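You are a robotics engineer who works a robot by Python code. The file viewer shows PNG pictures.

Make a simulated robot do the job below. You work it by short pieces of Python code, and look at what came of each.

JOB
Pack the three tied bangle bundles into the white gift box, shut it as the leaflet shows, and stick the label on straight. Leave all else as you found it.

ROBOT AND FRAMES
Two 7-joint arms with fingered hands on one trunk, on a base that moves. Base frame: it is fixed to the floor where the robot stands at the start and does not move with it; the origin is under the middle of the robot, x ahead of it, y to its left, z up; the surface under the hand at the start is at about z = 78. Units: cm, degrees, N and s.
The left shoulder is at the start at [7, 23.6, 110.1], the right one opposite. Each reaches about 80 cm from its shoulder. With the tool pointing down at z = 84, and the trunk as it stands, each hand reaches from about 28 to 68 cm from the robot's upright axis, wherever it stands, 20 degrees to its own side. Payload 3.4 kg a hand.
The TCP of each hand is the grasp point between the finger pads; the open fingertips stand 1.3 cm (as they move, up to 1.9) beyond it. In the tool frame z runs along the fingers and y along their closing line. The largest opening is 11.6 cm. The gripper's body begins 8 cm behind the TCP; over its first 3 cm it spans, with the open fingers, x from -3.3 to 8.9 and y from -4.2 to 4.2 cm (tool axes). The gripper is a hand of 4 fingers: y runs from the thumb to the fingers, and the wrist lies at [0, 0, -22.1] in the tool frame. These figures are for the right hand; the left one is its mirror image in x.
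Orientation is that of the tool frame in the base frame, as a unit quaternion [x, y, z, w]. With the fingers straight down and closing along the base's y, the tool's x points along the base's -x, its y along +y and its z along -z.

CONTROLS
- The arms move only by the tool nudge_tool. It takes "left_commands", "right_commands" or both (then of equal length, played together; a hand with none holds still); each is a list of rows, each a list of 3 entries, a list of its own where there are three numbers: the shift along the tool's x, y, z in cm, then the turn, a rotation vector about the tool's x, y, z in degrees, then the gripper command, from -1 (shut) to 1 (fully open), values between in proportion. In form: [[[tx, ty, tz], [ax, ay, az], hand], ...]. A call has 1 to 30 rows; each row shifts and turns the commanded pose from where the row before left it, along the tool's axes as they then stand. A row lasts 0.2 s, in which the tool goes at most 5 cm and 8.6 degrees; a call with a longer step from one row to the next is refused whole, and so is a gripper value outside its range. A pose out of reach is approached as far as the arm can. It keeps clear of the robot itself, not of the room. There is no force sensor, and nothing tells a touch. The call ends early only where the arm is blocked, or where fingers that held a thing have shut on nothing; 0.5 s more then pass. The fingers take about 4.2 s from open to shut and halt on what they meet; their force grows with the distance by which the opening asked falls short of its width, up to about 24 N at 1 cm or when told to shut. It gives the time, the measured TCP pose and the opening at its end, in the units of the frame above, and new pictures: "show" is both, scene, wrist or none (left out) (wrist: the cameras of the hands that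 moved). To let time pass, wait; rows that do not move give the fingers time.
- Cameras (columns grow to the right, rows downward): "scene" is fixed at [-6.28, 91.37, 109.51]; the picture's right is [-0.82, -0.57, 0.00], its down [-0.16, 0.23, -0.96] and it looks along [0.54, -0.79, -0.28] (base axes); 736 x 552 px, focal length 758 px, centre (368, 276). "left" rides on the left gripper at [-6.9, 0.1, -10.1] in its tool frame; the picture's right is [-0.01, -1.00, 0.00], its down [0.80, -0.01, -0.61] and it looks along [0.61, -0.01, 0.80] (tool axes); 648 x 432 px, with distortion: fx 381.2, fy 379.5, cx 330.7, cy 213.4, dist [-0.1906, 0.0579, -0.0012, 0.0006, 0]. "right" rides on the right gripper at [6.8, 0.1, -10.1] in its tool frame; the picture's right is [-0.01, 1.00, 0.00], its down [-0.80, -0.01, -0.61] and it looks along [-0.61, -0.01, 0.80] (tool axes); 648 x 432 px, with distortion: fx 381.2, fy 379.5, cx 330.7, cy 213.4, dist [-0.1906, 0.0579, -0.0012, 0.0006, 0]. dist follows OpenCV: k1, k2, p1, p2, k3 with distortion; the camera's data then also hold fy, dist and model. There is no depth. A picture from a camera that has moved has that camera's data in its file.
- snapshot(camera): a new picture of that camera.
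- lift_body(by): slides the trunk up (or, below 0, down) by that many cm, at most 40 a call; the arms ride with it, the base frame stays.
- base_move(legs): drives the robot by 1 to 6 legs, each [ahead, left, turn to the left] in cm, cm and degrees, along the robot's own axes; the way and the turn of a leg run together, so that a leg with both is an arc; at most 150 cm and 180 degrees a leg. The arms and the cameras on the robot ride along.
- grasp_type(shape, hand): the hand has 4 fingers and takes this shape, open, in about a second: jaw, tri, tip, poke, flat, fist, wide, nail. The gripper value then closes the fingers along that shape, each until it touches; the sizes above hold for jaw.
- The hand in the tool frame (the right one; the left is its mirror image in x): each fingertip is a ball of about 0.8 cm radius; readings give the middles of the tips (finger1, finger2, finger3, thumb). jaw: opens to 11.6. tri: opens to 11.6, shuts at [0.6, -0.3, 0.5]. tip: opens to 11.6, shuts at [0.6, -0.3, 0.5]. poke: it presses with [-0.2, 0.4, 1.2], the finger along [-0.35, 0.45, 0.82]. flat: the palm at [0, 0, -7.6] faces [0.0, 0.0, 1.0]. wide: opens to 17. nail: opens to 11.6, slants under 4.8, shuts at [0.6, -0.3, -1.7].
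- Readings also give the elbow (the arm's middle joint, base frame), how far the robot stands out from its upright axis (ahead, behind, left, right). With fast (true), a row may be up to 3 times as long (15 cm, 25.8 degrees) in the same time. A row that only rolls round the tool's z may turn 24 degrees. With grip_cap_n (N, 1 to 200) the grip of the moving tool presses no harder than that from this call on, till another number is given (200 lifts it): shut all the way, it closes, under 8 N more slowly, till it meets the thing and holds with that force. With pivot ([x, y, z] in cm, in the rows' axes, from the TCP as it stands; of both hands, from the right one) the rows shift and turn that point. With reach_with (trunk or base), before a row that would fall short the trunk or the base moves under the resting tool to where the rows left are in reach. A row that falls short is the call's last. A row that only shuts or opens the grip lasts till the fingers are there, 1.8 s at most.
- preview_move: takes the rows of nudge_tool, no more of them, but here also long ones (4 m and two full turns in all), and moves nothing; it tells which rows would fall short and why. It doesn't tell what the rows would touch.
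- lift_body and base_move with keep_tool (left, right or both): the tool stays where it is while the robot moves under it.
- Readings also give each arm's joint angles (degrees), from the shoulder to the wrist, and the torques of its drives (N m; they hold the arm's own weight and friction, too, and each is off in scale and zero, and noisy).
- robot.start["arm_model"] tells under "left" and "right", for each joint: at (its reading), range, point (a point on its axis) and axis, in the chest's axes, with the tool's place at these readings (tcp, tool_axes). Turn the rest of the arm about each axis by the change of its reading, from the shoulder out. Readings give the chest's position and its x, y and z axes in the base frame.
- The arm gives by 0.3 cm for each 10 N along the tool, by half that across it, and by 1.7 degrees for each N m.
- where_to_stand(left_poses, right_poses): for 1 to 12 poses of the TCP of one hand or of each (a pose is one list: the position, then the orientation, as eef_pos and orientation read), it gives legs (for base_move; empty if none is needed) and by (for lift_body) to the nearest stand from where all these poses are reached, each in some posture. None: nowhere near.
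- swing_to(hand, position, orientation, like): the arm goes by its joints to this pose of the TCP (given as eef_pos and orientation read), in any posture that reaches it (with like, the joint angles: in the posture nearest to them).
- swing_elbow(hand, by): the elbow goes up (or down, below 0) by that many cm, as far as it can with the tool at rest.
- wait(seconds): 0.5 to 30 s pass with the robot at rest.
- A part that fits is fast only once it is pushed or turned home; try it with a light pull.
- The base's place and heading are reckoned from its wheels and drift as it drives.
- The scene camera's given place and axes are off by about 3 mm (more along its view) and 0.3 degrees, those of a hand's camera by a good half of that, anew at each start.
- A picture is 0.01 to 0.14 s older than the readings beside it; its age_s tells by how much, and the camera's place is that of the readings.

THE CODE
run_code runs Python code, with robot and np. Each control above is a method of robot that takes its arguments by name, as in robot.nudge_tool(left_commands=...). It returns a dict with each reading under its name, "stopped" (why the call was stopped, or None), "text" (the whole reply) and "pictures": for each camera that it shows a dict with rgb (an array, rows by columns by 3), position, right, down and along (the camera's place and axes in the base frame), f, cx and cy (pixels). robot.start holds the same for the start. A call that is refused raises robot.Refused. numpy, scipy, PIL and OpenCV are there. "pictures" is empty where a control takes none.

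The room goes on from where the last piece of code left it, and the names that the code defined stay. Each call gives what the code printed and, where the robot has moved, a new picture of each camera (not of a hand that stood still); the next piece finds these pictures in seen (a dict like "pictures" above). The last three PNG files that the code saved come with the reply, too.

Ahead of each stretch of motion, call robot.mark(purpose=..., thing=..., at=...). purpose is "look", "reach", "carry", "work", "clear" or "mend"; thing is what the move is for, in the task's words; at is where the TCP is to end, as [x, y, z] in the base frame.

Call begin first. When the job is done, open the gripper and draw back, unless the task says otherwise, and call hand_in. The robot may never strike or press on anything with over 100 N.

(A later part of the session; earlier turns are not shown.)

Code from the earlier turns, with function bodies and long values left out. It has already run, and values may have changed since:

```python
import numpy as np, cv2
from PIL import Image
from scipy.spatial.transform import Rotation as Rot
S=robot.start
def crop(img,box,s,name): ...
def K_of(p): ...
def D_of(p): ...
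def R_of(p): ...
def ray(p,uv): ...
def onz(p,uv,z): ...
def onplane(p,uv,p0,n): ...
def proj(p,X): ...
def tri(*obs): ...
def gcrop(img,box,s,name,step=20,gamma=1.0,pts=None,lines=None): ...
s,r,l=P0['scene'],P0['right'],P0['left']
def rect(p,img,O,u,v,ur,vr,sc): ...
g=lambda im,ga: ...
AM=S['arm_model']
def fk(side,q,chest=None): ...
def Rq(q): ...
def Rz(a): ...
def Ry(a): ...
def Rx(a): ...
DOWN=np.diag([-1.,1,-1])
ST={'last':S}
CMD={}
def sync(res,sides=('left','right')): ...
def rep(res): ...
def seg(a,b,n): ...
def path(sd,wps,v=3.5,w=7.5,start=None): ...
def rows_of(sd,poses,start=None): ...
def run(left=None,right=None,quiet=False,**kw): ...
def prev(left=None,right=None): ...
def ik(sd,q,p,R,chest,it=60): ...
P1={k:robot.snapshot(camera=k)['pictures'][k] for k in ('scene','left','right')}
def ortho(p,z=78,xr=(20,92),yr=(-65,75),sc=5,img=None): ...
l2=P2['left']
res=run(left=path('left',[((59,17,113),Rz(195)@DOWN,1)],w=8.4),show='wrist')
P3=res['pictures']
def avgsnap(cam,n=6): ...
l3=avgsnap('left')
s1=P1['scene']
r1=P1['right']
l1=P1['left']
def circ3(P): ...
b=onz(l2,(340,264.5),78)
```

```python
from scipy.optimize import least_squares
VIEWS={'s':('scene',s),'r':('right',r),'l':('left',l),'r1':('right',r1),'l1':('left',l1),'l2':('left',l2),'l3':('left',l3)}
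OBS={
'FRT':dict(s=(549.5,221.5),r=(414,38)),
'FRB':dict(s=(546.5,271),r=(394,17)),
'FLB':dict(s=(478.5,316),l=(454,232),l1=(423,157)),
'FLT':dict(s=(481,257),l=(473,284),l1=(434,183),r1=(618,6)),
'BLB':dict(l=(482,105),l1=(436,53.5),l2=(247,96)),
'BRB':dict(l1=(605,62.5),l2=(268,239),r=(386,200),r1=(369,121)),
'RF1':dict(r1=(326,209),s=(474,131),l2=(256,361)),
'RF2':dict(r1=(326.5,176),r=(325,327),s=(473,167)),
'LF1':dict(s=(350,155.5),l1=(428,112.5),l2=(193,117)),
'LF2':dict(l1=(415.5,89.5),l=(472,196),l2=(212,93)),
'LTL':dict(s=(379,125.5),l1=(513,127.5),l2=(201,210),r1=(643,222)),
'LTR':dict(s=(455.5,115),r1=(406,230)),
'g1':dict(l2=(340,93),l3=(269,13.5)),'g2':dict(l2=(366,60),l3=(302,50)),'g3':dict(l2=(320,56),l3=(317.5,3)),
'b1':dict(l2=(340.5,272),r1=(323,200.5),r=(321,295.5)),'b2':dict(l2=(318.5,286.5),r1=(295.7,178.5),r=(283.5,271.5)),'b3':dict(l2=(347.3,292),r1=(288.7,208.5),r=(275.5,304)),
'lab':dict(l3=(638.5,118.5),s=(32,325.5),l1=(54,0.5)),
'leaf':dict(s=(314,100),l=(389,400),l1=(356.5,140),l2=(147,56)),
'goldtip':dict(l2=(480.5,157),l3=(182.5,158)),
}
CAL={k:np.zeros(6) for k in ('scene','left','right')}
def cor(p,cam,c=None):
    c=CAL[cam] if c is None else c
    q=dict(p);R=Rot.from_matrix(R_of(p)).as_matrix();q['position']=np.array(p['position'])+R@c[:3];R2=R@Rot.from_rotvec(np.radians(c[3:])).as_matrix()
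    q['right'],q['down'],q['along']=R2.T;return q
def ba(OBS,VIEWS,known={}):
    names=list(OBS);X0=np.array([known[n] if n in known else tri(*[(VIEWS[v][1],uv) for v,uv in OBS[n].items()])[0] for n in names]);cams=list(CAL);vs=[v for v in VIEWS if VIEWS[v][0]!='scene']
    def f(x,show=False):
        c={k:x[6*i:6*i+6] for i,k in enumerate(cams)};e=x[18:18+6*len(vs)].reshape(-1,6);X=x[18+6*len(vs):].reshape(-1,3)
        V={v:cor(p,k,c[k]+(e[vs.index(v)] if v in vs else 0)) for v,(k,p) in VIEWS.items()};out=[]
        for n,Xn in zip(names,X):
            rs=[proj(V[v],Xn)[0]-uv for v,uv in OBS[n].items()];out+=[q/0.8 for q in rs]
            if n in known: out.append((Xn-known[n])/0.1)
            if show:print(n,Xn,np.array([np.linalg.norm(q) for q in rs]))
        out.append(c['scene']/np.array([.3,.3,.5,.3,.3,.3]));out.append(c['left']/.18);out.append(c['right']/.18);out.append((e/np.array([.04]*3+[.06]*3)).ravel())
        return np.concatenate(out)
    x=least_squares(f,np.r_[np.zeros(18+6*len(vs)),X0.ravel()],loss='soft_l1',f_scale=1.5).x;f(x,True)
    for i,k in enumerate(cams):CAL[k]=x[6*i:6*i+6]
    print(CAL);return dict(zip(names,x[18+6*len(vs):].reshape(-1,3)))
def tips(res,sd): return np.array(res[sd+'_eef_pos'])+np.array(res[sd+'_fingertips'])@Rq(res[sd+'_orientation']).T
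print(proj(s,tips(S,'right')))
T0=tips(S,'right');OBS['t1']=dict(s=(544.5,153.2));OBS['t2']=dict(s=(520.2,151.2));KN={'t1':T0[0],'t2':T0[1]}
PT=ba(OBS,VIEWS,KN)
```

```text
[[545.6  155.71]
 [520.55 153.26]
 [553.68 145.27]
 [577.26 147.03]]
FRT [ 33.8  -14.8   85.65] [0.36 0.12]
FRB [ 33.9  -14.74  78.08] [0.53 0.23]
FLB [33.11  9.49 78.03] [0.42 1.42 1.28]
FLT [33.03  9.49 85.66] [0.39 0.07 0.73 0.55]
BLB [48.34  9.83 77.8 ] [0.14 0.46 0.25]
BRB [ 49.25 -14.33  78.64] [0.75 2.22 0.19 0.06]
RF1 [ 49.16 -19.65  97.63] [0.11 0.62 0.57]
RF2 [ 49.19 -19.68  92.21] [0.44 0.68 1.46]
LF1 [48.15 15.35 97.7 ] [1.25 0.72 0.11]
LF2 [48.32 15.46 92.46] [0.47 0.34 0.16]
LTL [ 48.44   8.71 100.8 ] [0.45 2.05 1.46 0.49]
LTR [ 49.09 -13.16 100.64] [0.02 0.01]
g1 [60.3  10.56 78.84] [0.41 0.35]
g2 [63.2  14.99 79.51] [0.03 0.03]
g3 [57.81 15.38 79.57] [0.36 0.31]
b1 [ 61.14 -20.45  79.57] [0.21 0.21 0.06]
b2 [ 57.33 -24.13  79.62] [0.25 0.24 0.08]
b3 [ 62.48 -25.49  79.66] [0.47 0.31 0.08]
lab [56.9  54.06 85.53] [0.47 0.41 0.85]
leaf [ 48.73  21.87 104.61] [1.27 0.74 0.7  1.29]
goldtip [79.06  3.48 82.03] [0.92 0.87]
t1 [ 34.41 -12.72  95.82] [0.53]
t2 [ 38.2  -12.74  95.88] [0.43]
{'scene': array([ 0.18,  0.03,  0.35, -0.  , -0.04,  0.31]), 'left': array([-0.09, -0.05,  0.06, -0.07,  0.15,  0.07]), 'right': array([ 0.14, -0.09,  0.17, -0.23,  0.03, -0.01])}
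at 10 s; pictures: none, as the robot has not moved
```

```python
GREEN=np.array([60.42,13.66]);BROWN=np.array([60.32,-23.36])
PURPLE=circ3([onz(cor(l3,'left'),uv,79.6) for uv in [(419,89),(384,116.7),(423.3,129.3)]])[0];print(PURPLE)
from scipy.spatial import cKDTree
def quad(a,b,d,st=0.7):
    a,b,d=map(np.array,(a,b,d));n=max(2,int(np.linalg.norm(b-a)/st)+1);m=max(2,int(np.linalg.norm(d-a)/st)+1)
    return (a+np.linspace(0,1,n)[:,None,None]*(b-a)+np.linspace(0,1,m)[None,:,None]*(d-a)).reshape(-1,3)
def cyl(c,r,h): return np.array([[c[0]+rr*np.cos(a),c[1]+rr*np.sin(a),z] for a in np.linspace(0,6.28,20) for z in np.linspace(78,78+h,6) for rr in (r,r/2)])
BOX=dict(c=np.array([41.12,-2.42,0]),yaw=1.85)
def bx(u,v,z): return BOX['c']+Rz(BOX['yaw'])@np.array([u,v,z],float)
OB={'leaflet':np.vstack([quad((33.8,21.2,78),(32.0,63.6,78),(48.8,21.85,104.8)),quad((52,29.5,78),(45,29.5,98),(50,29.5,78)),quad((51,56.5,78),(44,56.5,98),(49,56.5,78))]),
 'pots':np.vstack([cyl((66,0.3),3.1,5),cyl((70,-24),2.2,6),cyl((79,3.5),1.9,4),cyl((72,72),3,6)]),
 'holder':np.vstack([quad((62,46.6,z),(59.5,57.9,z),(72.6,48.8,z)) for z in (79,81,83,85.2)]),
 'box':np.vstack([quad(bx(-7.6,v,78),bx(7.6,v,78),bx(-7.6,v,85.7)) for v in (-12.1,-11.1,11.1,12.1)]+[quad(bx(u,-12,78),bx(u,12,78),bx(u,-12,85.7)) for u in (-7.4,7.4)]),
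 'lid':np.vstack([quad(bx(7.5,-10.9,85.7),bx(7.5,10.9,85.7),bx(7.5,-10.9,107.3)),quad(bx(7.5,-17.5,89),bx(7.5,17.5,89),bx(7.5,-17.5,98.5))])}
TR={k:cKDTree(v) for k,v in OB.items()}
def hand_spheres(sd,g):
    m=1 if sd=='right' else -1;y=0.8+5.8*(g+1)/2;o=[]
    for sx in (-1.9,1.9):
        for sy in (-1,1):
            o+=[(sx,sy*y,0.6,0.8),(sx,sy*y,-1.5,0.95),(sx,sy*max(y,1.5),-4.2,1.2),(sx,sy*(y+2.8)/2,-6.2,1.2),(sx*.7,sy*2.2,-9.5,2.1)]
    o+=[(0,0,-13,3.5),(0,0,-17,3.8),(m*7.2,0,-11,2.4)]
    return np.array(o)
def spheres(sd,q,chest,g):
    t,R,pts,axs=fk(sd,q,chest);h=hand_spheres(sd,g)
    H=np.c_[t+h[:,:3]@R.T,h[:,3]]
    A=[np.r_[pts[3]+(pts[5]-pts[3])*f,5.0] for f in np.linspace(0.15,1,8)]+[np.r_[pts[3],6.5]]+[np.r_[pts[1]+(pts[3]-pts[1])*f,5.5] for f in (0.3,0.55,0.8)]
    return H,np.array(A)
def clear(Sp,skip=()):
    d={k:float((T.query(Sp[:,:3])[0]-Sp[:,3]).min()) for k,T in TR.items() if k not in skip};k=min(d,key=d.get);return k,round(d[k],1)
def sim(sd,poses,q=None,chest=None,every=3,skip=(),show=True):
    q=ST['last'][sd+'_joint angles'] if q is None else q;chest=ST['last']['chest position'] if chest is None else chest;Q=[]
    for i,(p,R,g) in enumerate(poses):
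        q,e=ik(sd,q,p,R,chest);Q.append(q)
        if show and (i%every==0 or i==len(poses)-1):
            H,A=spheres(sd,q,chest,g);print(i,p,'e%.1f'%e,np.round(q).astype(int),'elb',A[8,:3].round(),'hand',clear(H,skip),'arm',clear(A,skip))
    return Q
q0=[88.5,39.3,-64.6,79.5,-96.0,113.7,-51.4]
Q=sim('left',path('left',[((59,20,115),Rz(90)@DOWN,1),((59,17,113),Rz(195)@DOWN,1)],w=8.4,start=(np.array([53.78,23.72,118.14]),DOWN,1)),q0,every=10)
RL=Ry(-4)@Rz(182)@DOWN;RR=Ry(-4)@Rz(2)@DOWN
print(RR[:,2])
for dx in (10,13):
    ch=[0.3+dx,0,127.9];print('dx',dx)
    sim('left',path('left',[((*GREEN,104),RL,0.3),((*GREEN,79.7),RL,0.3)]),chest=ch)
    sim('left',path('left',[((*PURPLE,104),RL,0.3),((*PURPLE,79.7),RL,0.3)]),chest=ch)
    sim('right',path('right',[((60.3,-25,104),RR,0.3),((*BROWN,79.7),RR,0.3)],start=(CMD['right'][0]+[dx,0,0],DOWN,1)),chest=ch)
```

```text
[66.99 29.27]
0 [ 54.25  23.38 117.85] e0.0 [ 88  38 -65  77 -97 113 -44] elb [ 30.  38. 129.] hand ('leaflet', 12.0) arm ('leaflet', 23.2)
10 [ 59.  20. 115.] e0.0 [  87   25  -65   60 -105  109   32] elb [ 33.  33. 128.] hand ('leaflet', 9.4) arm ('leaflet', 21.4)
20 [ 59.    17.69 113.46] e0.0 [  84   22  -61   60 -109  109  114] elb [ 33.  31. 126.] hand ('lid', 9.2) arm ('leaflet', 19.9)
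23 [ 59.  17. 113.] e0.0 [  82   20  -60   60 -111  110  139] elb [ 33.  31. 126.] hand ('leaflet', 9.3) arm ('leaflet', 19.4)
[ 0.07  0.   -1.  ]
dx 10
0 [ 59.47  15.89 110.  ] e0.0 [ 90  40 -83  96 -90  97 156] elb [ 40.  39. 128.] hand ('leaflet', 8.2) arm ('leaflet', 18.4)
3 [ 60.42  13.66 100.53] e0.0 [  81   37  -88   95 -100   85  150] elb [ 40.  38. 125.] hand ('lid', 4.9) arm ('leaflet', 13.8)
6 [60.42 13.66 90.11] e0.0 [  72   33  -94   87 -108   74  149] elb [ 40.  36. 120.] hand ('lid', 2.4) arm ('leaflet', 5.9)
9 [60.42 13.66 79.7 ] e0.0 [  63   26  -98   71 -112   62  145] elb [ 40.  33. 116.] hand ('lid', 2.0) arm ('leaflet', -1.1)
0 [ 60.6   19.45 111.2 ] e0.0 [ 91  44 -82  93 -89  98 152] elb [ 39.  40. 129.] hand ('leaflet', 9.7) arm ('leaflet', 19.1)
3 [ 65.39  26.82 105.8 ] e0.0 [ 86  47 -84  82 -95  90 129] elb [ 38.  42. 127.] hand ('leaflet', 12.3) arm ('leaflet', 17.4)
6 [66.99 29.27 97.06] e0.0 [ 78  46 -87  74 -98  79 121] elb [ 38.  41. 124.] hand ('leaflet', 8.5) arm ('leaflet', 12.0)
9 [66.99 29.27 86.64] e0.0 [  68   39  -90   62 -101   67  117] elb [ 38.  39. 119.] hand ('leaflet', 10.6) arm ('leaflet', 5.0)
11 [66.99 29.27 79.7 ] e0.0 [  62   30  -90   46 -100   59  111] elb [ 39.  35. 116.] hand ('leaflet', 8.3) arm ('leaflet', 0.8)
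0 [ 48.62 -20.27 112.61] e0.0 [ 68  54 -53 124 -91 113 155] elb [ 34. -44. 123.] hand ('lid', 4.3) arm ('lid', 23.0)
3 [ 55.63 -23.11 107.44] e0.0 [  64   54  -57  111 -102  105  139] elb [ 34. -44. 122.] hand ('lid', 5.9) arm ('lid', 19.9)
6 [ 60.3  -24.77 100.53] e0.0 [  60   50  -61   98 -110   95  130] elb [ 35. -43. 120.] hand ('lid', 8.4) arm ('lid', 16.5)
9 [ 60.31 -24.06  90.11] e0.0 [  52   46  -66   91 -118   82  129] elb [ 34. -42. 116.] hand ('lid', 3.6) arm ('lid', 10.5)
12 [ 60.32 -23.36  79.7 ] e0.0 [  46   38  -71   75 -123   69  125] elb [ 34. -38. 112.] hand ('lid', 2.7) arm ('lid', 4.7)
dx 13
0 [ 59.47  15.89 110.  ] e0.0 [ 89  44 -82 104 -90  97 161] elb [ 42.  41. 128.] hand ('leaflet', 8.2) arm ('leaflet', 17.7)
3 [ 60.42  13.66 100.53] e0.0 [  81   41  -89  103 -101   85  155] elb [ 42.  39. 125.] hand ('lid', 4.9) arm ('leaflet', 13.9)
6 [60.42 13.66 90.11] e0.0 [  72   37  -95   95 -110   74  154] elb [ 42.  38. 120.] hand ('lid', 2.4) arm ('leaflet', 6.1)
9 [60.42 13.66 79.7 ] e0.0 [  62   30  -99   80 -116   62  151] elb [ 42.  35. 116.] hand ('lid', 2.0) arm ('leaflet', -0.7)
0 [ 60.6   19.45 111.2 ] e0.0 [ 90  48 -81 102 -88  98 156] elb [ 40.  42. 129.] hand ('leaflet', 9.7) arm ('leaflet', 18.4)
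3 [ 65.39  26.82 105.8 ] e0.0 [ 85  53 -84  92 -95  90 134] elb [ 39.  44. 127.] hand ('leaflet', 12.3) arm ('leaflet', 17.2)
6 [66.99 29.27 97.06] e0.0 [ 77  52 -88  84 -99  78 125] elb [ 39.  43. 124.] hand ('leaflet', 8.5) arm ('leaflet', 12.2)
9 [66.99 29.27 86.64] e0.0 [  68   45  -91   74 -103   66  123] elb [ 40.  41. 120.] hand ('leaflet', 10.6) arm ('leaflet', 5.5)
11 [66.99 29.27 79.7 ] e0.0 [  61   38  -92   61 -103   58  119] elb [ 40.  38. 117.] hand ('leaflet', 8.3) arm ('leaflet', 1.3)
0 [ 51.49 -20.46 112.26] e0.0 [ 67  55 -53 125 -91 112 155] elb [ 37. -45. 123.] hand ('lid', 3.7) arm ('lid', 22.7)
3 [ 58.1  -23.86 106.07] e0.0 [  62   56  -57  113 -103  102  139] elb [ 36. -45. 121.] hand ('lid', 8.2) arm ('lid', 19.7)
6 [ 60.31 -24.53  97.06] e0.0 [  55   54  -62  105 -113   90  133] elb [ 36. -44. 119.] hand ('lid', 8.0) arm ('lid', 14.2)
9 [ 60.31 -23.83  86.64] e0.0 [  47   49  -68   95 -121   78  132] elb [ 35. -42. 115.] hand ('lid', 3.0) arm ('lid', 9.4)
11 [ 60.32 -23.36  79.7 ] e0.0 [  43   43  -71   84 -125   69  130] elb [ 36. -40. 112.] hand ('lid', 2.7) arm ('lid', 5.0)
at 10 s; pictures: none, as the robot has not moved
```

```python
for uv in [(386,187),(420,187),(411,300),(470,300),(436,187),(485,300)]:
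    print(uv,[onplane(l1,uv,[x,0,0],[1,0,0]) for x in (-12,-6,0)])
for uv in [(80,55),(0,110),(97,93),(0,170)]:
    print(uv,[onplane(l2,uv,[x,0,0],[1,0,0]) for x in (-12,-6,0)])
def swivel(sd,q,p,R,chest,step=4,n=60):
    out={0:np.array(q)};rg=np.array(AM[sd]['range'])
    for sg in (1,-1):
        qq=np.array(q);pv=None
        for k in range(1,n):
            t,Rt,pts,axs=fk(sd,qq,chest);J=np.vstack([np.cross(axs,t-pts).T,20*axs.T]);nv=np.linalg.svd(J)[2][-1]
            if pv is None: nv*=sg*np.sign(-nv[2])
            elif nv@pv<0: nv=-nv
            pv=nv;q2=qq+step*nv
            if (q2<rg[:,0]).any() or (q2>rg[:,1]).any():break
            qq,e=ik(sd,q2,p,R,chest);out[sg*k]=qq
    return dict(sorted(out.items()))
for dx,dy,cz in [(14,0,134),(17,0,134),(17,0,138),(19,0,140),(16,-4,134)]:
    ch=[0.3+dx,dy,cz];print('stand',ch)
    for nm,sd,T,R in [('green','left',GREEN,RL),('purple','left',PURPLE,RL),('brown','right',BROWN,RR),('boxL','left',(44.5,2.9),RL),('boxR','right',(44.9,-7.5),RR)]:
        q=sim(sd,path(sd,[((*T,104),R,0.3),((*T,79.7),R,0.3)]),chest=ch,show=False)[-1]
        p=np.array([*T,79.7]);e=np.linalg.norm(fk(sd,q,ch)[0]-p);sw=swivel(sd,q,p,R,ch,step=15,n=4)
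        print(' ',nm,'e%.1f'%e,np.round(q),[(k,clear(spheres(sd,v,ch,0.3)[1])[1]) for k,v in sw.items()])
```

```text
(386, 187) [array([-12.  ,   3.62,  18.42]), array([-6.  ,  5.29, 27.51]), array([ 0.  ,  6.96, 36.6 ])]
(420, 187) [array([-12.  ,  -8.44,  18.14]), array([-6.  , -5.77, 27.25]), array([ 0.  , -3.1 , 36.37])]
(411, 300) [array([-12.  ,   3.18,  68.55]), array([-6.  ,  4.89, 73.49]), array([ 0.  ,  6.59, 78.43])]
(470, 300) [array([-12.  , -11.82,  68.92]), array([-6.  , -8.87, 73.84]), array([ 0.  , -5.92, 78.75])]
(436, 187) [array([-12.  , -14.23,  17.99]), array([ -6.  , -11.08,  27.11]), array([ 0.  , -7.94, 36.24])]
(485, 300) [array([-12.  , -15.75,  69.06]), array([ -6.  , -12.48,  73.96]), array([ 0.  , -9.21, 78.86])]
(80, 55) [array([-12.  ,   4.16,  21.07]), array([-6.  ,  6.09, 29.91]), array([-0.  ,  8.02, 38.76])]
(0, 110) [array([-12.  ,   1.41,  55.4 ]), array([-6.  ,  3.57, 61.33]), array([ 0.  ,  5.74, 67.26])]
(97, 93) [array([-12.  ,  -8.29,  18.25]), array([-6.  , -5.3 , 27.33]), array([ 0.  , -2.31, 36.42])]
(0, 170) [array([-12.  ,  -9.28,  62.72]), array([-6.  , -6.21, 68.02]), array([ 0.  , -3.14, 73.33])]
stand [14.3, 0, 134]
  green e0.0 [  56.   25. -101.   69. -118.   55.  149.] [(-3, -2.2), (-2, -1.3), (-1, -0.4), (0, 0.4), (1, 1.3), (2, 2.1), (3, 3.0)]
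  purple e0.0 [  55.   31.  -93.   47. -101.   51.  113.] [(-3, 0.8), (-2, 1.5), (-1, 2.2), (0, 2.9), (1, 3.6), (2, 4.2), (3, 4.9)]
  brown e0.0 [  44.   38.  -81.   74. -124.   59.  130.] [(-3, 4.5), (-2, 4.8), (-1, 5.1), (0, 5.3), (1, 5.5), (2, 5.8), (3, 5.8)]
  boxL e0.0 [  24.   20.  -79.   92. -155.   78.  165.] [(-1, 0.5), (0, 0.5), (1, 0.5)]
  boxR e1.5 [  80.    4. -147.   88.  -93.   32.  172.] [(-3, 0.4), (-2, 0.4), (-1, 0.4), (0, -4.6)]
stand [17.3, 0, 134]
  green e0.0 [  56.   28. -103.   78. -122.   56.  155.] [(-3, -2.2), (-2, -1.0), (-1, 0.1), (0, 1.0), (1, 1.9), (2, 2.8), (3, 3.7)]
  purple e0.0 [  55.   38.  -96.   60. -105.   50.  122.] [(-3, 0.8), (-2, 1.9), (-1, 2.8), (0, 3.7), (1, 4.6), (2, 5.4), (3, 6.2)]
  brown e0.0 [  52.   43.  -97.   82. -121.   53.  140.] [(-3, 5.1), (-2, 5.4), (-1, 5.7), (0, 5.8), (1, 5.8), (2, 5.8), (3, 5.8)]
  boxL e0.0 [  19.   21.  -78.   97. -160.   80.  166.] [(0, 0.5)]
  boxR e1.9 [  80.    4. -147.   90.  -93.   32.  172.] [(-3, 0.4), (-2, 0.4), (-1, 0.4), (0, -3.8)]
stand [17.3, 0, 138]
  green e0.0 [  52.   23. -103.   67. -121.   50.  152.] [(-3, -0.9), (-2, -0.2), (-1, 0.6), (0, 1.4), (1, 2.3), (2, 3.2), (3, 4.0)]
  purple e0.0 [  51.   30.  -95.   46. -102.   45.  115.] [(-3, 2.2), (-2, 2.9), (-1, 3.6), (0, 4.3), (1, 5.0), (2, 5.7), (3, 6.2)]
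  brown e0.0 [  53.   36. -106.   71. -116.   44.  139.] [(-3, 5.4), (-2, 5.6), (-1, 5.8), (0, 5.8), (1, 5.8), (2, 5.8), (3, 5.8)]
  boxL e0.0 [  18.   18.  -78.   87. -161.   73.  165.] [(0, 0.5), (1, 0.5)]
  boxR e0.0 [  21.   27.  -81.   92. -158.   70.  161.] [(-1, 0.4), (0, 0.4), (1, 0.4)]
stand [19.3, 0, 140]
  green e0.0 [  49.   23. -105.   67. -124.   48.  155.] [(-3, -0.4), (-2, 0.4), (-1, 1.2), (0, 2.0), (1, 2.9), (2, 3.8), (3, 4.6)]
  purple e0.0 [  49.   30.  -97.   47. -103.   42.  116.] [(-3, 3.0), (-2, 3.7), (-1, 4.4), (0, 5.2), (1, 5.9), (2, 6.5), (3, 7.0)]
  brown e0.0 [  61.   31. -126.   71. -111.   34.  148.] [(-3, 5.8), (-2, 5.8), (-1, 5.8), (0, 5.8), (1, 5.8), (2, 5.8)]
  boxL e0.0 [  16.   18.  -80.   84. -164.   70.  166.] [(0, 0.5)]
  boxR e0.0 [  18.   26.  -82.   90. -161.   67.  162.] [(0, 0.4), (1, 0.4)]
stand [16.3, -4, 134]
  green e0.0 [  55.   33. -101.   78. -120.   54.  149.] [(-3, -1.9), (-2, -1.0), (-1, -0.2), (0, 0.7), (1, 1.6), (2, 2.5), (3, 3.4)]
  purple e0.0 [  55.   38.  -94.   53. -100.   49.  112.] [(-3, 0.9), (-2, 1.7), (-1, 2.5), (0, 3.2), (1, 4.0), (2, 4.7), (3, 5.4)]
  brown e0.0 [  78.   24. -140.   78.  -98.   33.  154.] [(-3, 5.8), (-2, 5.8), (-1, 5.8), (0, 5.8)]
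  boxL e0.0 [  21.   28.  -77.  100. -157.   77.  165.] [(-1, 0.5), (0, 0.5), (1, 0.5)]
  boxR e1.7 [  79.   -4. -147.   84.  -86.   33.  172.] [(0, -4.4)]
at 10 s; pictures: none, as the robot has not moved
```

```python
robot.mark(purpose='reach',thing='tied bangle bundles',at=[52,-19,114])
res=robot.lift_body(by=9,keep_tool='both');sync(res);rep(res)
res=robot.base_move(legs=[[16,0,0]],keep_tool='left');sync(res);rep(res);print(res['text'])
P4={k:avgsnap(k,3) for k in ('scene','left','right')}
def ring(c,z=79.6,r=3.07): return np.array([[c[0]+r*np.cos(a),c[1]+r*np.sin(a),z] for a in np.linspace(0,2*np.pi,33)])
for k,n in (('left','a.png'),('right','b.png')):
    p=cor(P4[k],k);gcrop(p['rgb'],(0,0,648,300),2,n,step=40,lines=[proj(p,ring(c)) for c in (GREEN,BROWN,PURPLE)],pts=proj(p,[PT['lab'],PT['goldtip']]))
```

```text
t 11.6 stopped None chest [0.43, -0.07, 137.19] base [0.68, -0.17, 0.0]
left [58.71, 17.05, 113.17] err [0. 0. 0.] [0. 0. 0.] open 11.6 q [86.2, 26.7, -86.5, 64.6, -94.1, 90.0, 142.8] elbow [32.87, 33.29, 135.57]
right [36.36, -19.39, 114.41] err [0. 0. 0.] [0. 0. 0.] open 11.6 q [58.2, 57.8, -57.5, 130.9, -99.4, 104.1, 157.1] elbow [21.88, -45.55, 129.87]
t 15.8 stopped None chest [16.11, 0.02, 137.13] base [15.78, 0.08, -0.1]
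left [58.67, 16.95, 113.24] err [0. 0. 0.] [0. 0. 0.] open 11.6 q [83.2, 50.7, -85.5, 114.6, -94.5, 91.1, 168.7] elbow [42.22, 43.07, 134.99]
right [52.11, -19.37, 114.44] err [0. 0. 0.] [0. 0. 0.] open 11.6 q [58.2, 57.8, -57.4, 130.7, -99.4, 104.2, 157.1] elbow [37.85, -45.33, 129.61]
time_s: 15.8
left_eef_pos: [58.67, 16.95, 113.24]
left_orientation: [0.992, 0.13, 0.001, -0.001]
left_opening: 11.6
left_shape: jaw
left_fingertips: [[-1.88, 6.7, 0.51], [1.91, 6.75, 0.47], [1.91, -6.53, 0.49], [-1.9, -6.59, 0.58]]
left_joint angles: [83.2, 50.7, -85.5, 114.6, -94.5, 91.1, 168.7]
left_joint torques: [12.29, 0.87, 5.59, 0.83, -0.18, -0.05, 0.22]
left_elbow: [42.22, 43.07, 134.99]
right_eef_pos: [52.11, -19.37, 114.44]
right_orientation: [0.0, 1.0, 0.001, -0.001]
right_opening: 11.6
right_shape: jaw
right_fingertips: [[1.94, 6.6, 0.54], [-1.9, 6.59, 0.46], [-1.95, -6.59, 0.51], [1.9, -6.61, 0.54]]
right_joint angles: [58.2, 57.8, -57.4, 130.7, -99.4, 104.2, 157.1]
right_joint torques: [9.36, 2.14, 4.36, 0.73, 0.04, 0.05, -0.05]
right_elbow: [37.85, -45.33, 129.61]
trunk travel left (down, up): [-87.8, 6.2]
robot x, y, heading: [15.78, 0.08, -0.1]
stands out: [47.6, 26.3, 49.3, 52.5]
chest position: [16.11, 0.02, 137.13]
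chest axes: [[1.0, -0.0012, -0.0028], [0.0012, 1.0, 0.0001], [0.0028, -0.0001, 1.0]]
at 16 s; pictures: scene, right, a.png, b.png
```

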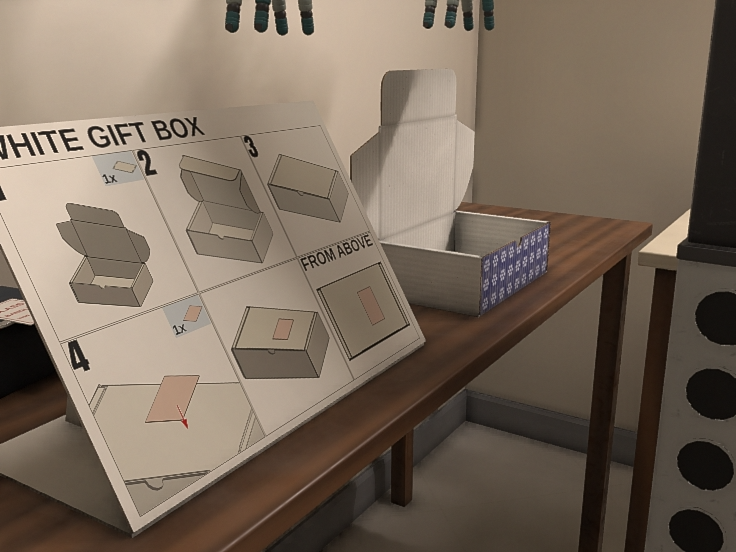

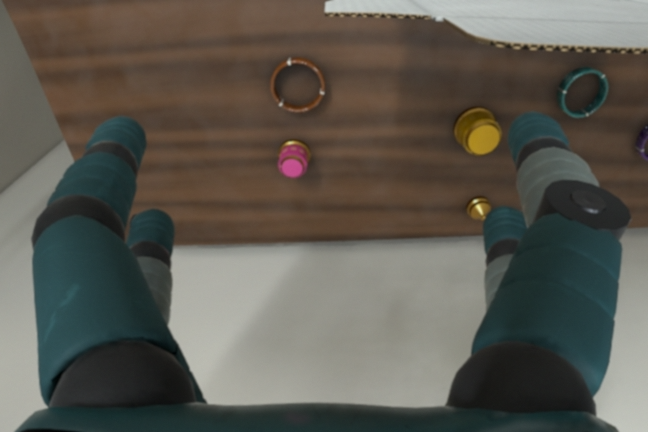

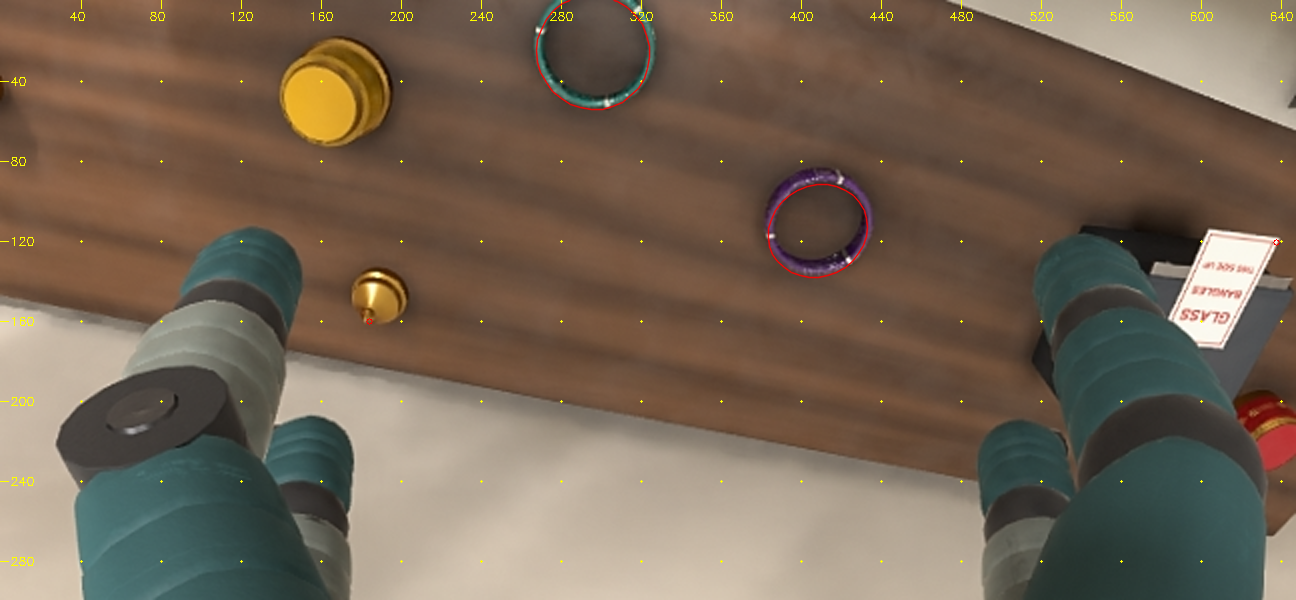

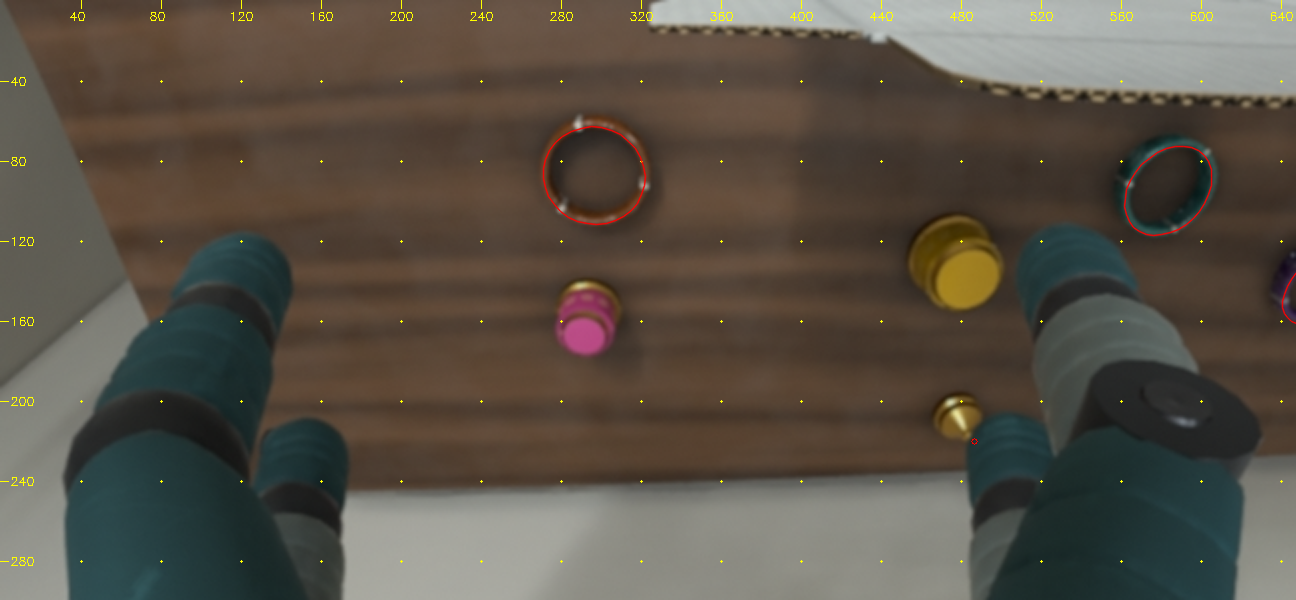

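```python
def G(op): return 2*op/11.6-1
def smooth(P,k=1):
    # rounds the corners of a pose list, ends stay
    P=list(P)
    for _ in range(k):
        P=[P[0]]+[((P[i-1][0]+2*P[i][0]+P[i+1][0])/4,P[i][1],P[i][2]) for i in range(1,len(P)-1)]+[P[-1]]
    return P
RL=Rz(173)@DOWN;RR=Rz(10)@DOWN
Lp=smooth(path('left',[((60.3,13.9,103),RL,G(9)),((60.3,13.66,89),RL,G(7.8))]))
Rp=smooth(path('right',[((60.2,-24,107),RR,G(10)),((60.2,-23.36,89),RR,G(7.8))],v=4))
sim('left',Lp,every=2);sim('right',Rp,every=2)
robot.mark(purpose='reach',thing='green and brown tied bangle bundles',at=[60.3,13.7,79.8])
res=run(left=Lp,right=Rp)
print(res['left_fingertips'],res['right_fingertips'])
P5={k:avgsnap(k,3) for k in ('scene','left','right')}
for k,n in (('left','a.png'),('right','b.png')):
    p=cor(P5[k],k);gcrop(p['rgb'],(150,0,510,260),3,n,step=20,lines=[proj(p,ring(c)) for c in (GREEN,BROWN)])
gcrop(P5['scene']['rgb'],(150,0,600,200),3,'c.png')
```

```text
0 [ 59.08  16.19 110.68] e0.0 [ 81  48 -88 112 -97  88 163] elb [ 43.  42. 134.] hand ('leaflet', 8.3) arm ('leaflet', 23.2)
2 [ 59.89  14.66 105.56] e0.0 [  77   43  -91  106 -102   83  152] elb [ 44.  40. 132.] hand ('lid', 8.6) arm ('lid', 19.2)
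4 [ 60.3   13.85 100.2 ] e0.0 [  72   39  -95  100 -107   77  146] elb [ 45.  39. 130.] hand ('lid', 6.3) arm ('lid', 14.9)
6 [60.3  13.76 94.6 ] e0.0 [  67   36  -97   93 -111   71  145] elb [ 45.  37. 128.] hand ('lid', 5.3) arm ('lid', 11.1)
8 [60.3  13.66 89.  ] e0.0 [  62   32 -100   84 -113   65  143] elb [ 44.  36. 125.] hand ('lid', 2.9) arm ('leaflet', 7.7)
0 [ 54.81 -20.91 111.96] e0.0 [  56   58  -59  124 -103  100  147] elb [ 37. -45. 129.] hand ('lid', 4.9) arm ('lid', 23.5)
2 [ 59.53 -23.58 106.72] e0.0 [  54   56  -63  111 -109   93  129] elb [ 38. -45. 128.] hand ('lid', 8.3) arm ('lid', 21.2)
4 [ 60.2  -23.74  99.8 ] e0.0 [  49   53  -67  103 -115   85  127] elb [ 38. -44. 126.] hand ('lid', 7.5) arm ('lid', 16.3)
6 [ 60.2  -23.49  92.6 ] e0.0 [  44   48  -71   94 -121   76  124] elb [ 38. -42. 123.] hand ('lid', 5.8) arm ('lid', 12.0)
7 [ 60.2  -23.36  89.  ] e0.0 [  42   45  -72   88 -123   72  123] elb [ 38. -41. 122.] hand ('lid', 4.1) arm ('lid', 10.7)
t 18.6 stopped None chest [16.1, -0.02, 137.13] base [15.78, 0.08, -0.1]
left [60.05, 13.47, 88.77] err [-0.25 -0.19 -0.23] [ 0.12  0.11 -0.11] open 7.91 q [61.7, 32.3, -99.3, 85.3, -114.1, 64.9, 143.4] elbow [43.92, 35.79, 124.97]
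right [59.93, -23.6, 89.06] err [-0.27 -0.24  0.06] [ 0.09  0.24 -0.02] open 7.77 q [41.3, 45.6, -71.1, 89.4, -123.1, 72.6, 123.2] elbow [37.36, -41.17, 122.12]
[[-1.9, 4.72, 0.5], [1.95, 4.77, 0.48], [1.92, -4.73, 0.5], [-1.88, -4.68, 0.58]] [[1.85, 4.71, 0.56], [-1.95, 4.7, 0.53], [-1.9, -4.65, 0.45], [1.89, -4.7, 0.5]]
at 19 s; pictures: scene, right, left, a.png, b.png, c.png
```

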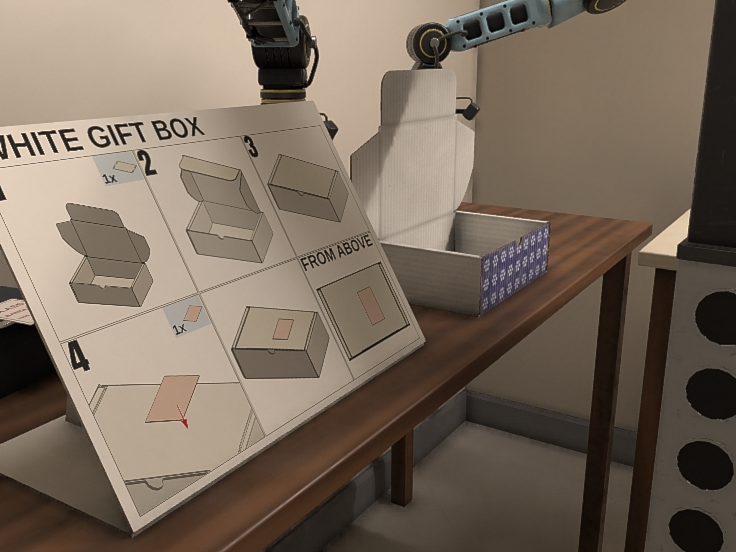

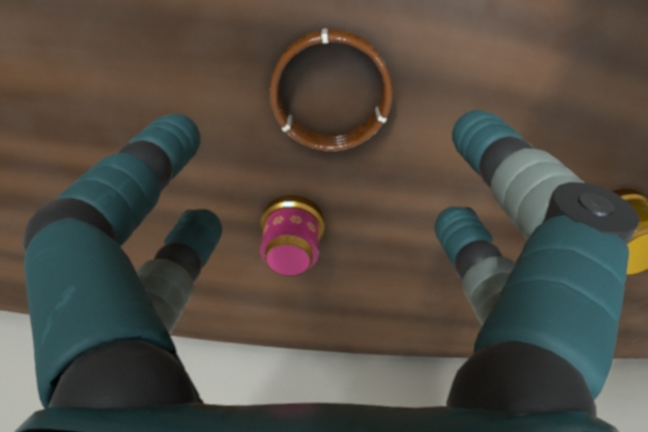

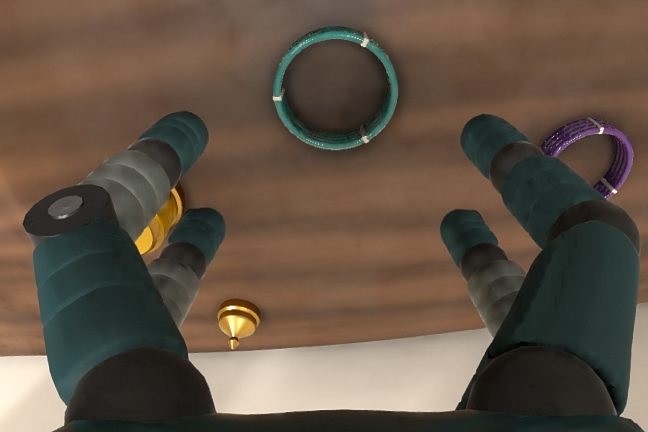

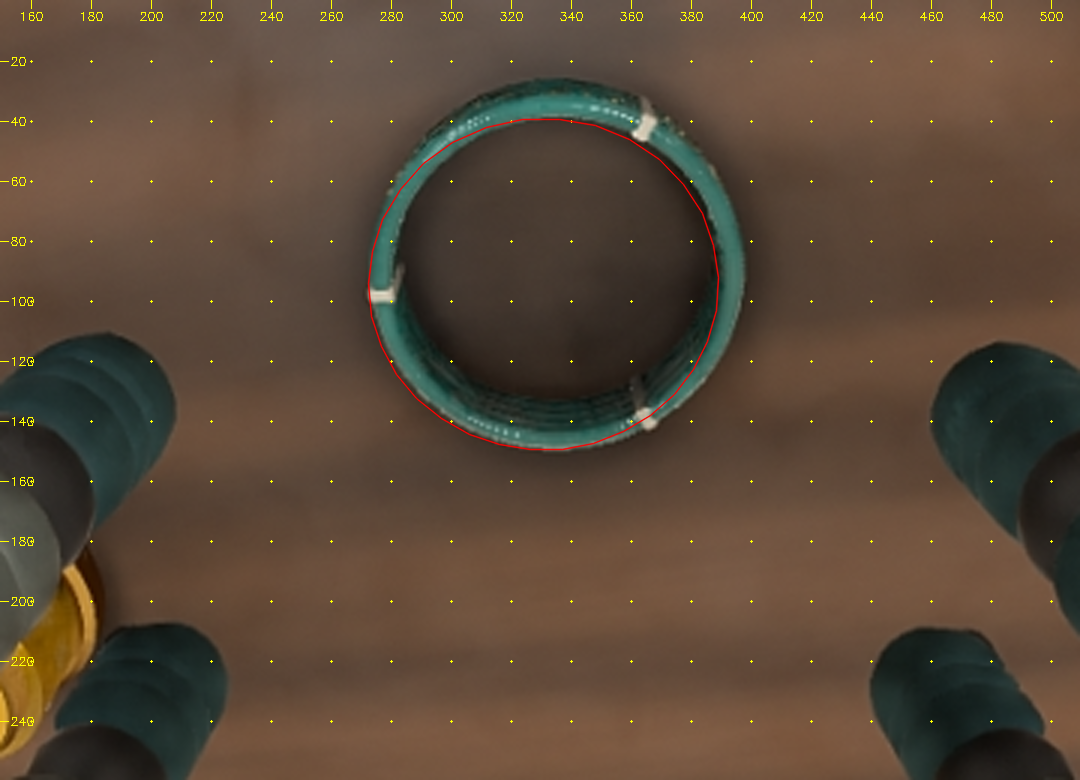

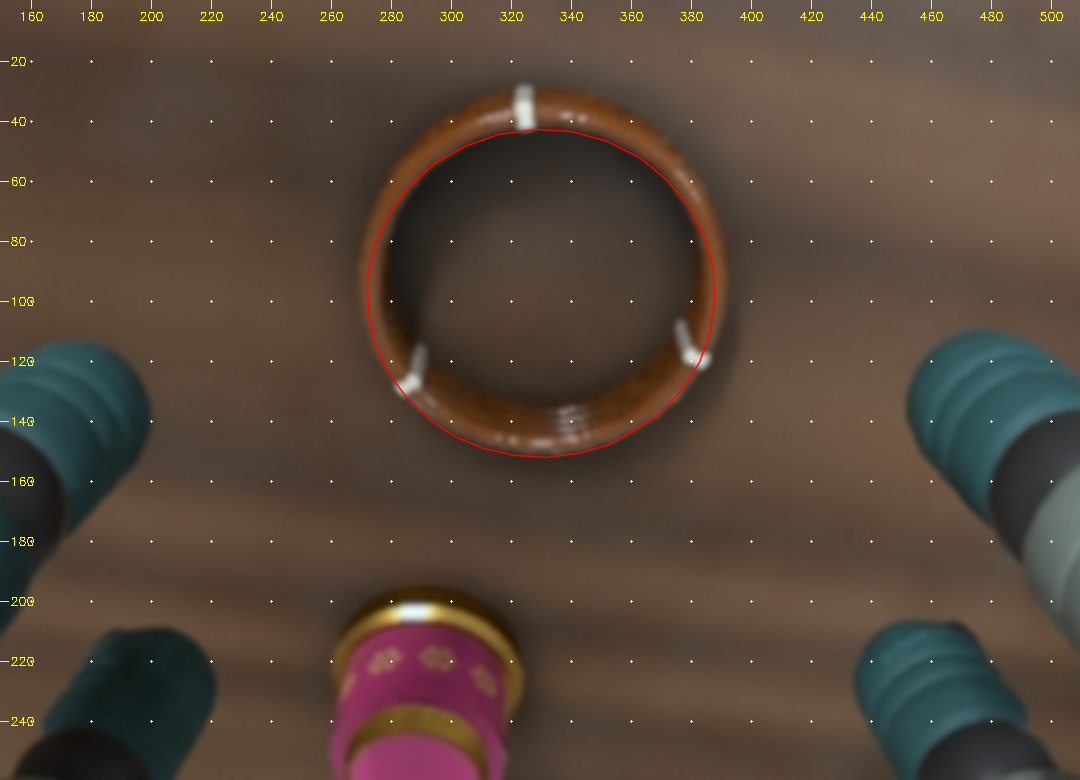

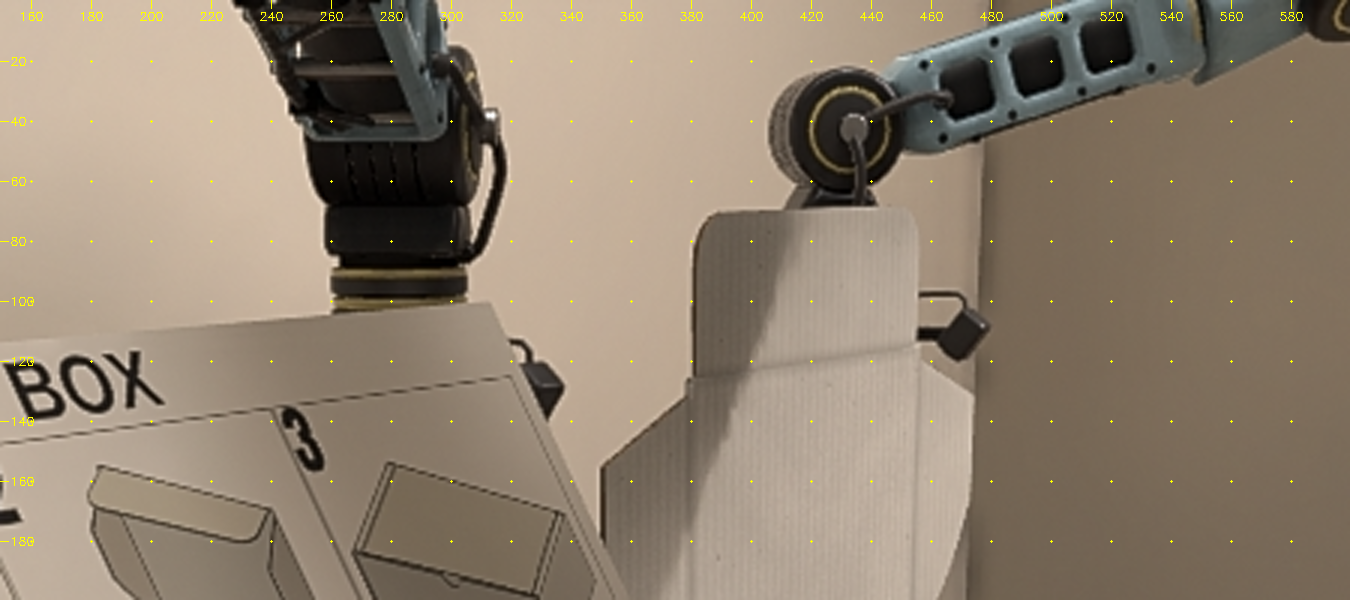

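```python
def totool(res,sd,X): return (np.array(X)-res[sd+'_eef_pos'])@Rq(res[sd+'_orientation'])
def toolpt(res,sd,p,uv,x):
    R=Rq(res[sd+'_orientation']);t=np.array(res[sd+'_eef_pos']);return totool(res,sd,onplane(cor(p,sd),uv,t+R[:,0]*x,R[:,0]))
print('r knuckle',toolpt(res,'right',P5['right'],(593,204),2.75),toolpt(S,'right',r,(587,201),2.75))
print('r tips',toolpt(res,'right',P5['right'],(476,136),1.9),toolpt(res,'right',P5['right'],(175,138),1.9),toolpt(res,'right',P5['right'],(456,228),-1.9),toolpt(res,'right',P5['right'],(200,230),-1.9))
print('l tips',toolpt(res,'left',P5['left'],(485,140),-1.9),toolpt(res,'left',P5['left'],(183,136),-1.9),toolpt(res,'left',P5['left'],(461,230),1.9),toolpt(res,'left',P5['left'],(204,228),1.9))
print('r base',toolpt(res,'right',P5['right'],(520,410),1.9),'outer',toolpt(res,'right',P5['right'],(25,245),1.9),toolpt(res,'right',P5['right'],(639,215),2.75))
l5=cor(P5['left'],'left');r5=cor(P5['right'],'right')
for z in (79.6,79.9):
    print(z,circ3([onz(l5,uv,z) for uv in [(364.5,42),(277,98),(365.5,139.5)]]),circ3([onz(r5,uv,z) for uv in [(324.5,37),(285.5,128),(381.5,119.5)]]))
print('purple ties',tri((cor(P4['left'],'left'),(419.7,89.5)),(l5,(601.5,130))),tri((cor(P4['left'],'left'),(424,130)),(l5,(614,191))))
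```

```text
r knuckle [ 2.75  5.51 -4.23] [ 2.75  5.16 -4.51]
r tips [1.9  4.66 0.47] [ 1.9  -4.6   0.52] [-1.9   4.78  0.63] [-1.9  -4.63  0.6 ]
l tips [-1.9  -4.8  -0.11] [-1.9   4.26 -0.  ] [ 1.9  -4.95  0.21] [1.9  4.39 0.24]
r base [ 1.9   2.81 -7.82] outer [ 1.9  -6.53 -4.46] [ 2.75  6.37 -4.6 ]
79.6 (array([60.29, 13.94]), np.float64(3.0985354822746474)) (array([ 60.04, -23.37]), np.float64(3.0790115423229327))
79.9 (array([60.18, 13.95]), np.float64(3.0505125389611747)) (array([ 59.93, -23.39]), np.float64(3.0313353265544567))
purple ties (array([63.24, 29.04, 80.4 ]), [0.01, 0.01]) (array([68.03, 31.69, 80.11]), [0.01, 0.01])
at 19 s; pictures: none, as the robot has not moved
```

```python
from scipy.ndimage import map_coordinates,gaussian_filter
R5=res
def tip_edges(res,sd,p):
    R=Rq(res[sd+'_orientation']);t=np.array(res[sd+'_eef_pos']);im=p['rgb'].astype(float)
    ch=gaussian_filter((im[...,1]+im[...,2])/2-im[...,0],0.6);out=[]
    F=np.array(res[sd+'_fingertips']);ym=np.abs(F[:,1]).mean()
    for f in F:
        f=np.array([np.sign(f[0])*1.9,np.sign(f[1])*ym,0.51]);C=t+R@f;kn=t+R@[f[0],np.sign(f[1])*5.4,-4.3]
        c,k=proj(p,[C,kn]);a0=np.arctan2(*(c-k)[::-1]);rad=0.8/np.linalg.norm(C-p['position'])*381;E=[]
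        for a in a0+np.radians(np.linspace(-80,80,11)):
            rr=np.arange(rad-12,rad+16,0.25);pts=c+rr[:,None]*[np.cos(a),np.sin(a)];v=map_coordinates(ch,[pts[:,1],pts[:,0]],order=1);d=np.gradient(v);i=d.argmin()
            if d[i]<-1.0 and 2<i<len(d)-3:E.append(pts[i])
        out.append((C,np.array(E)))
    return out
TE=[('left',P5['left'],tip_edges(R5,'left',P5['left'])),('right',P5['right'],tip_edges(R5,'right',P5['right']))]
for (sd,p,te),n in zip(TE,('a.png','b.png')): gcrop(p['rgb'],(120,90,540,270),3,n,pts=np.vstack([e for c,e in te if len(e)]))
VIEWS.update(l4=('left',P4['left']),r4=('right',P4['right']),l5=('left',P5['left']),r5=('right',P5['right']))
OBS['g1'].update(l5=(277,98),l4=(268.5,14.3),r4=(564,91.3));OBS['g2'].update(l5=(365.5,139.5),l4=(303,51),r4=(586.5,114));OBS['g3'].update(l5=(364.5,42),l4=(318.5,3.7),r4=(603,75.5))
OBS['b1'].update(r5=(381.5,119.5),r4=(321.7,91.5));OBS['b2'].update(r5=(324.5,37),r4=(288.7,61.5));OBS['b3'].update(r5=(285.5,128),r4=(280.5,103.5))
OBS['goldtip'].update(l5=(233,347),l4=(183.5,159));OBS['lab'].update(l4=(640,118.5));OBS['LTR'].update(r4=(435.5,19));OBS['RF1'].update(r4=(324.5,14))
OBS['p1']=dict(l3=(419,89),l4=(419.7,89.5),l5=(601.5,130));OBS['p2']=dict(l3=(423.3,129.3),l4=(424,130),l5=(614,191))
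MOVED=('l4','r4','l5','r5')
def shiftcam(p,d):
    q=dict(p);R=Rz(d[2]);c=np.array([50,0,0.]);q['position']=c+R@(p['position']-c)+[d[0],d[1],0]
    for k in ('right','down','along'):q[k]=R@p[k]
    return q
def ba2():
    names=list(OBS);X0=np.array([KN[n] if n in KN else tri(*[(VIEWS[v][1],uv) for v,uv in OBS[n].items()])[0] for n in names]);cams=list(CAL);vs=[v for v in VIEWS if VIEWS[v][0]!='scene'];n0=22+6*len(vs)
    NE=[(sd,p,[(C,np.c_[cv2.undistortPoints(E[:,None],K_of(p),D_of(p))[:,0],np.ones(len(E))]) for C,E in te if len(E)]) for sd,p,te in TE]
    def f(x,show=False):
        c={k:x[6*i:6*i+6] for i,k in enumerate(cams)};dr=x[18:21];rad=0.8+x[21];e=x[22:n0].reshape(-1,6);X=x[n0:].reshape(-1,3)
        V={v:cor(shiftcam(p,dr) if v in MOVED else p,k,c[k]+(e[vs.index(v)] if v in vs else 0)) for v,(k,p) in VIEWS.items()};out=[]
        for n,Xn in zip(names,X):
            rs=[proj(V[v],Xn)[0]-uv for v,uv in OBS[n].items()];out+=[q/0.8 for q in rs]
            if n in KN: out.append((Xn-KN[n])/0.1)
            if show:print(n,Xn,np.array([np.linalg.norm(q) for q in rs]))
        for sd,p,te in NE:
            q=cor(p,sd,c[sd])
            for C,N in te:
                D=N@R_of(q).T;D/=np.linalg.norm(D,axis=1)[:,None];w=C-q['position'];rr=np.linalg.norm(np.cross(D,w),axis=1)-rad;out.append(rr/0.08)
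                if show:print(sd,rr)
        out+=[c['scene']/np.array([.3,.3,.5,.3,.3,.3]),c['left']/.2,c['right']/.2,(e/np.array([.05]*3+[.08]*3)).ravel(),dr/.3,[x[21]/.05]]
        return np.concatenate(out)
    x=least_squares(f,np.r_[np.zeros(n0),X0.ravel()],loss='soft_l1',f_scale=1.5,max_nfev=15).x;f(x,True)
    for i,k in enumerate(cams):CAL[k]=x[6*i:6*i+6]
    print(CAL,x[18:22]);return dict(zip(names,x[n0:].reshape(-1,3))),x[18:21]
PT,DRIFT=ba2()
```

```text
FRT [ 33.8  -14.85  85.62] [0.5  0.17]
FRB [ 33.89 -14.81  78.04] [0.5  0.22]
FLB [33.06  9.48 77.99] [0.31 1.3  1.57]
FLT [32.99  9.5  85.63] [0.43 0.12 0.55 0.53]
BLB [48.35  9.86 77.71] [0.23 0.09 0.32]
BRB [ 49.3  -14.38  78.59] [0.71 2.15 0.19 0.08]
RF1 [ 49.33 -19.7   97.56] [0.43 0.89 1.32 1.08]
RF2 [ 49.26 -19.72  92.2 ] [0.5  0.76 1.74]
LF1 [48.15 15.48 97.62] [1.13 0.38 0.35]
LF2 [48.25 15.49 92.18] [0.17 0.37 0.43]
LTL [ 48.46   8.84 100.73] [0.41 1.96 1.36 0.9 ]
LTR [ 49.14 -13.12 100.63] [0.26 0.62 0.42]
g1 [60.26 10.59 79.37] [1.69 0.13 0.06 1.16 0.46]
g2 [63.2  15.04 79.5 ] [0.18 0.64 0.67 0.34 0.26]
g3 [57.82 15.37 79.55] [0.49 0.53 0.08 0.22 0.12]
b1 [ 61.19 -20.47  79.6 ] [0.55 0.17 0.26 0.3  0.69]
b2 [ 57.37 -24.22  79.62] [0.66 0.28 0.33 0.21 0.26]
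b3 [ 62.56 -25.57  79.65] [0.76 0.36 0.2  0.14 0.17]
lab [56.77 54.2  85.39] [0.69 0.3  1.55 0.47]
leaf [ 48.68  22.05 104.46] [1.17 0.18 1.49 0.36]
goldtip [79.2   3.38 81.8 ] [0.89 0.57 0.76 0.52]
t1 [ 34.42 -12.71  95.81] [0.57]
t2 [ 38.21 -12.73  95.87] [0.29]
p1 [63.67 29.25 79.77] [0.4  0.27 0.31]
p2 [68.47 31.88 79.63] [0.04 0.14 0.09]
left [-0.02 -0.04 -0.05 -0.06 -0.07 -0.02 -0.01 -0.01  0.04  0.04  0.05]
left [0.28 0.08 0.05 0.01 0.   0.01 0.04 0.04 0.03 0.04 0.02]
left [-0.04 -0.06 -0.05 -0.04 -0.02 -0.02 -0.01 -0.    0.03  0.01  0.02]
left [-0.   -0.03 -0.05 -0.04 -0.03]
right [ 0.01 -0.   -0.01 -0.   -0.01 -0.03 -0.02 -0.01 -0.04 -0.04  0.  ]
right [-0.05 -0.02 -0.02  0.01  0.03  0.04  0.05  0.03  0.04  0.12  0.13]
right [ 0.09  0.05 -0.01  0.02  0.03  0.03  0.03  0.01  0.01  0.02 -0.01]
right [-0.04 -0.05 -0.05 -0.06 -0.06 -0.04 -0.05 -0.03 -0.02 -0.02  0.  ]
{'scene': array([ 0.16,  0.09,  0.27, -0.03, -0.03,  0.11]), 'left': array([-0.43, -0.32,  0.08, -0.37,  0.46,  0.1 ]), 'right': array([ 0.09, -0.04,  0.1 , -0.26,  0.01, -0.1 ])} [ 0.26 -0.01  0.02 -0.02]
at 19 s; pictures: a.png, b.png
```

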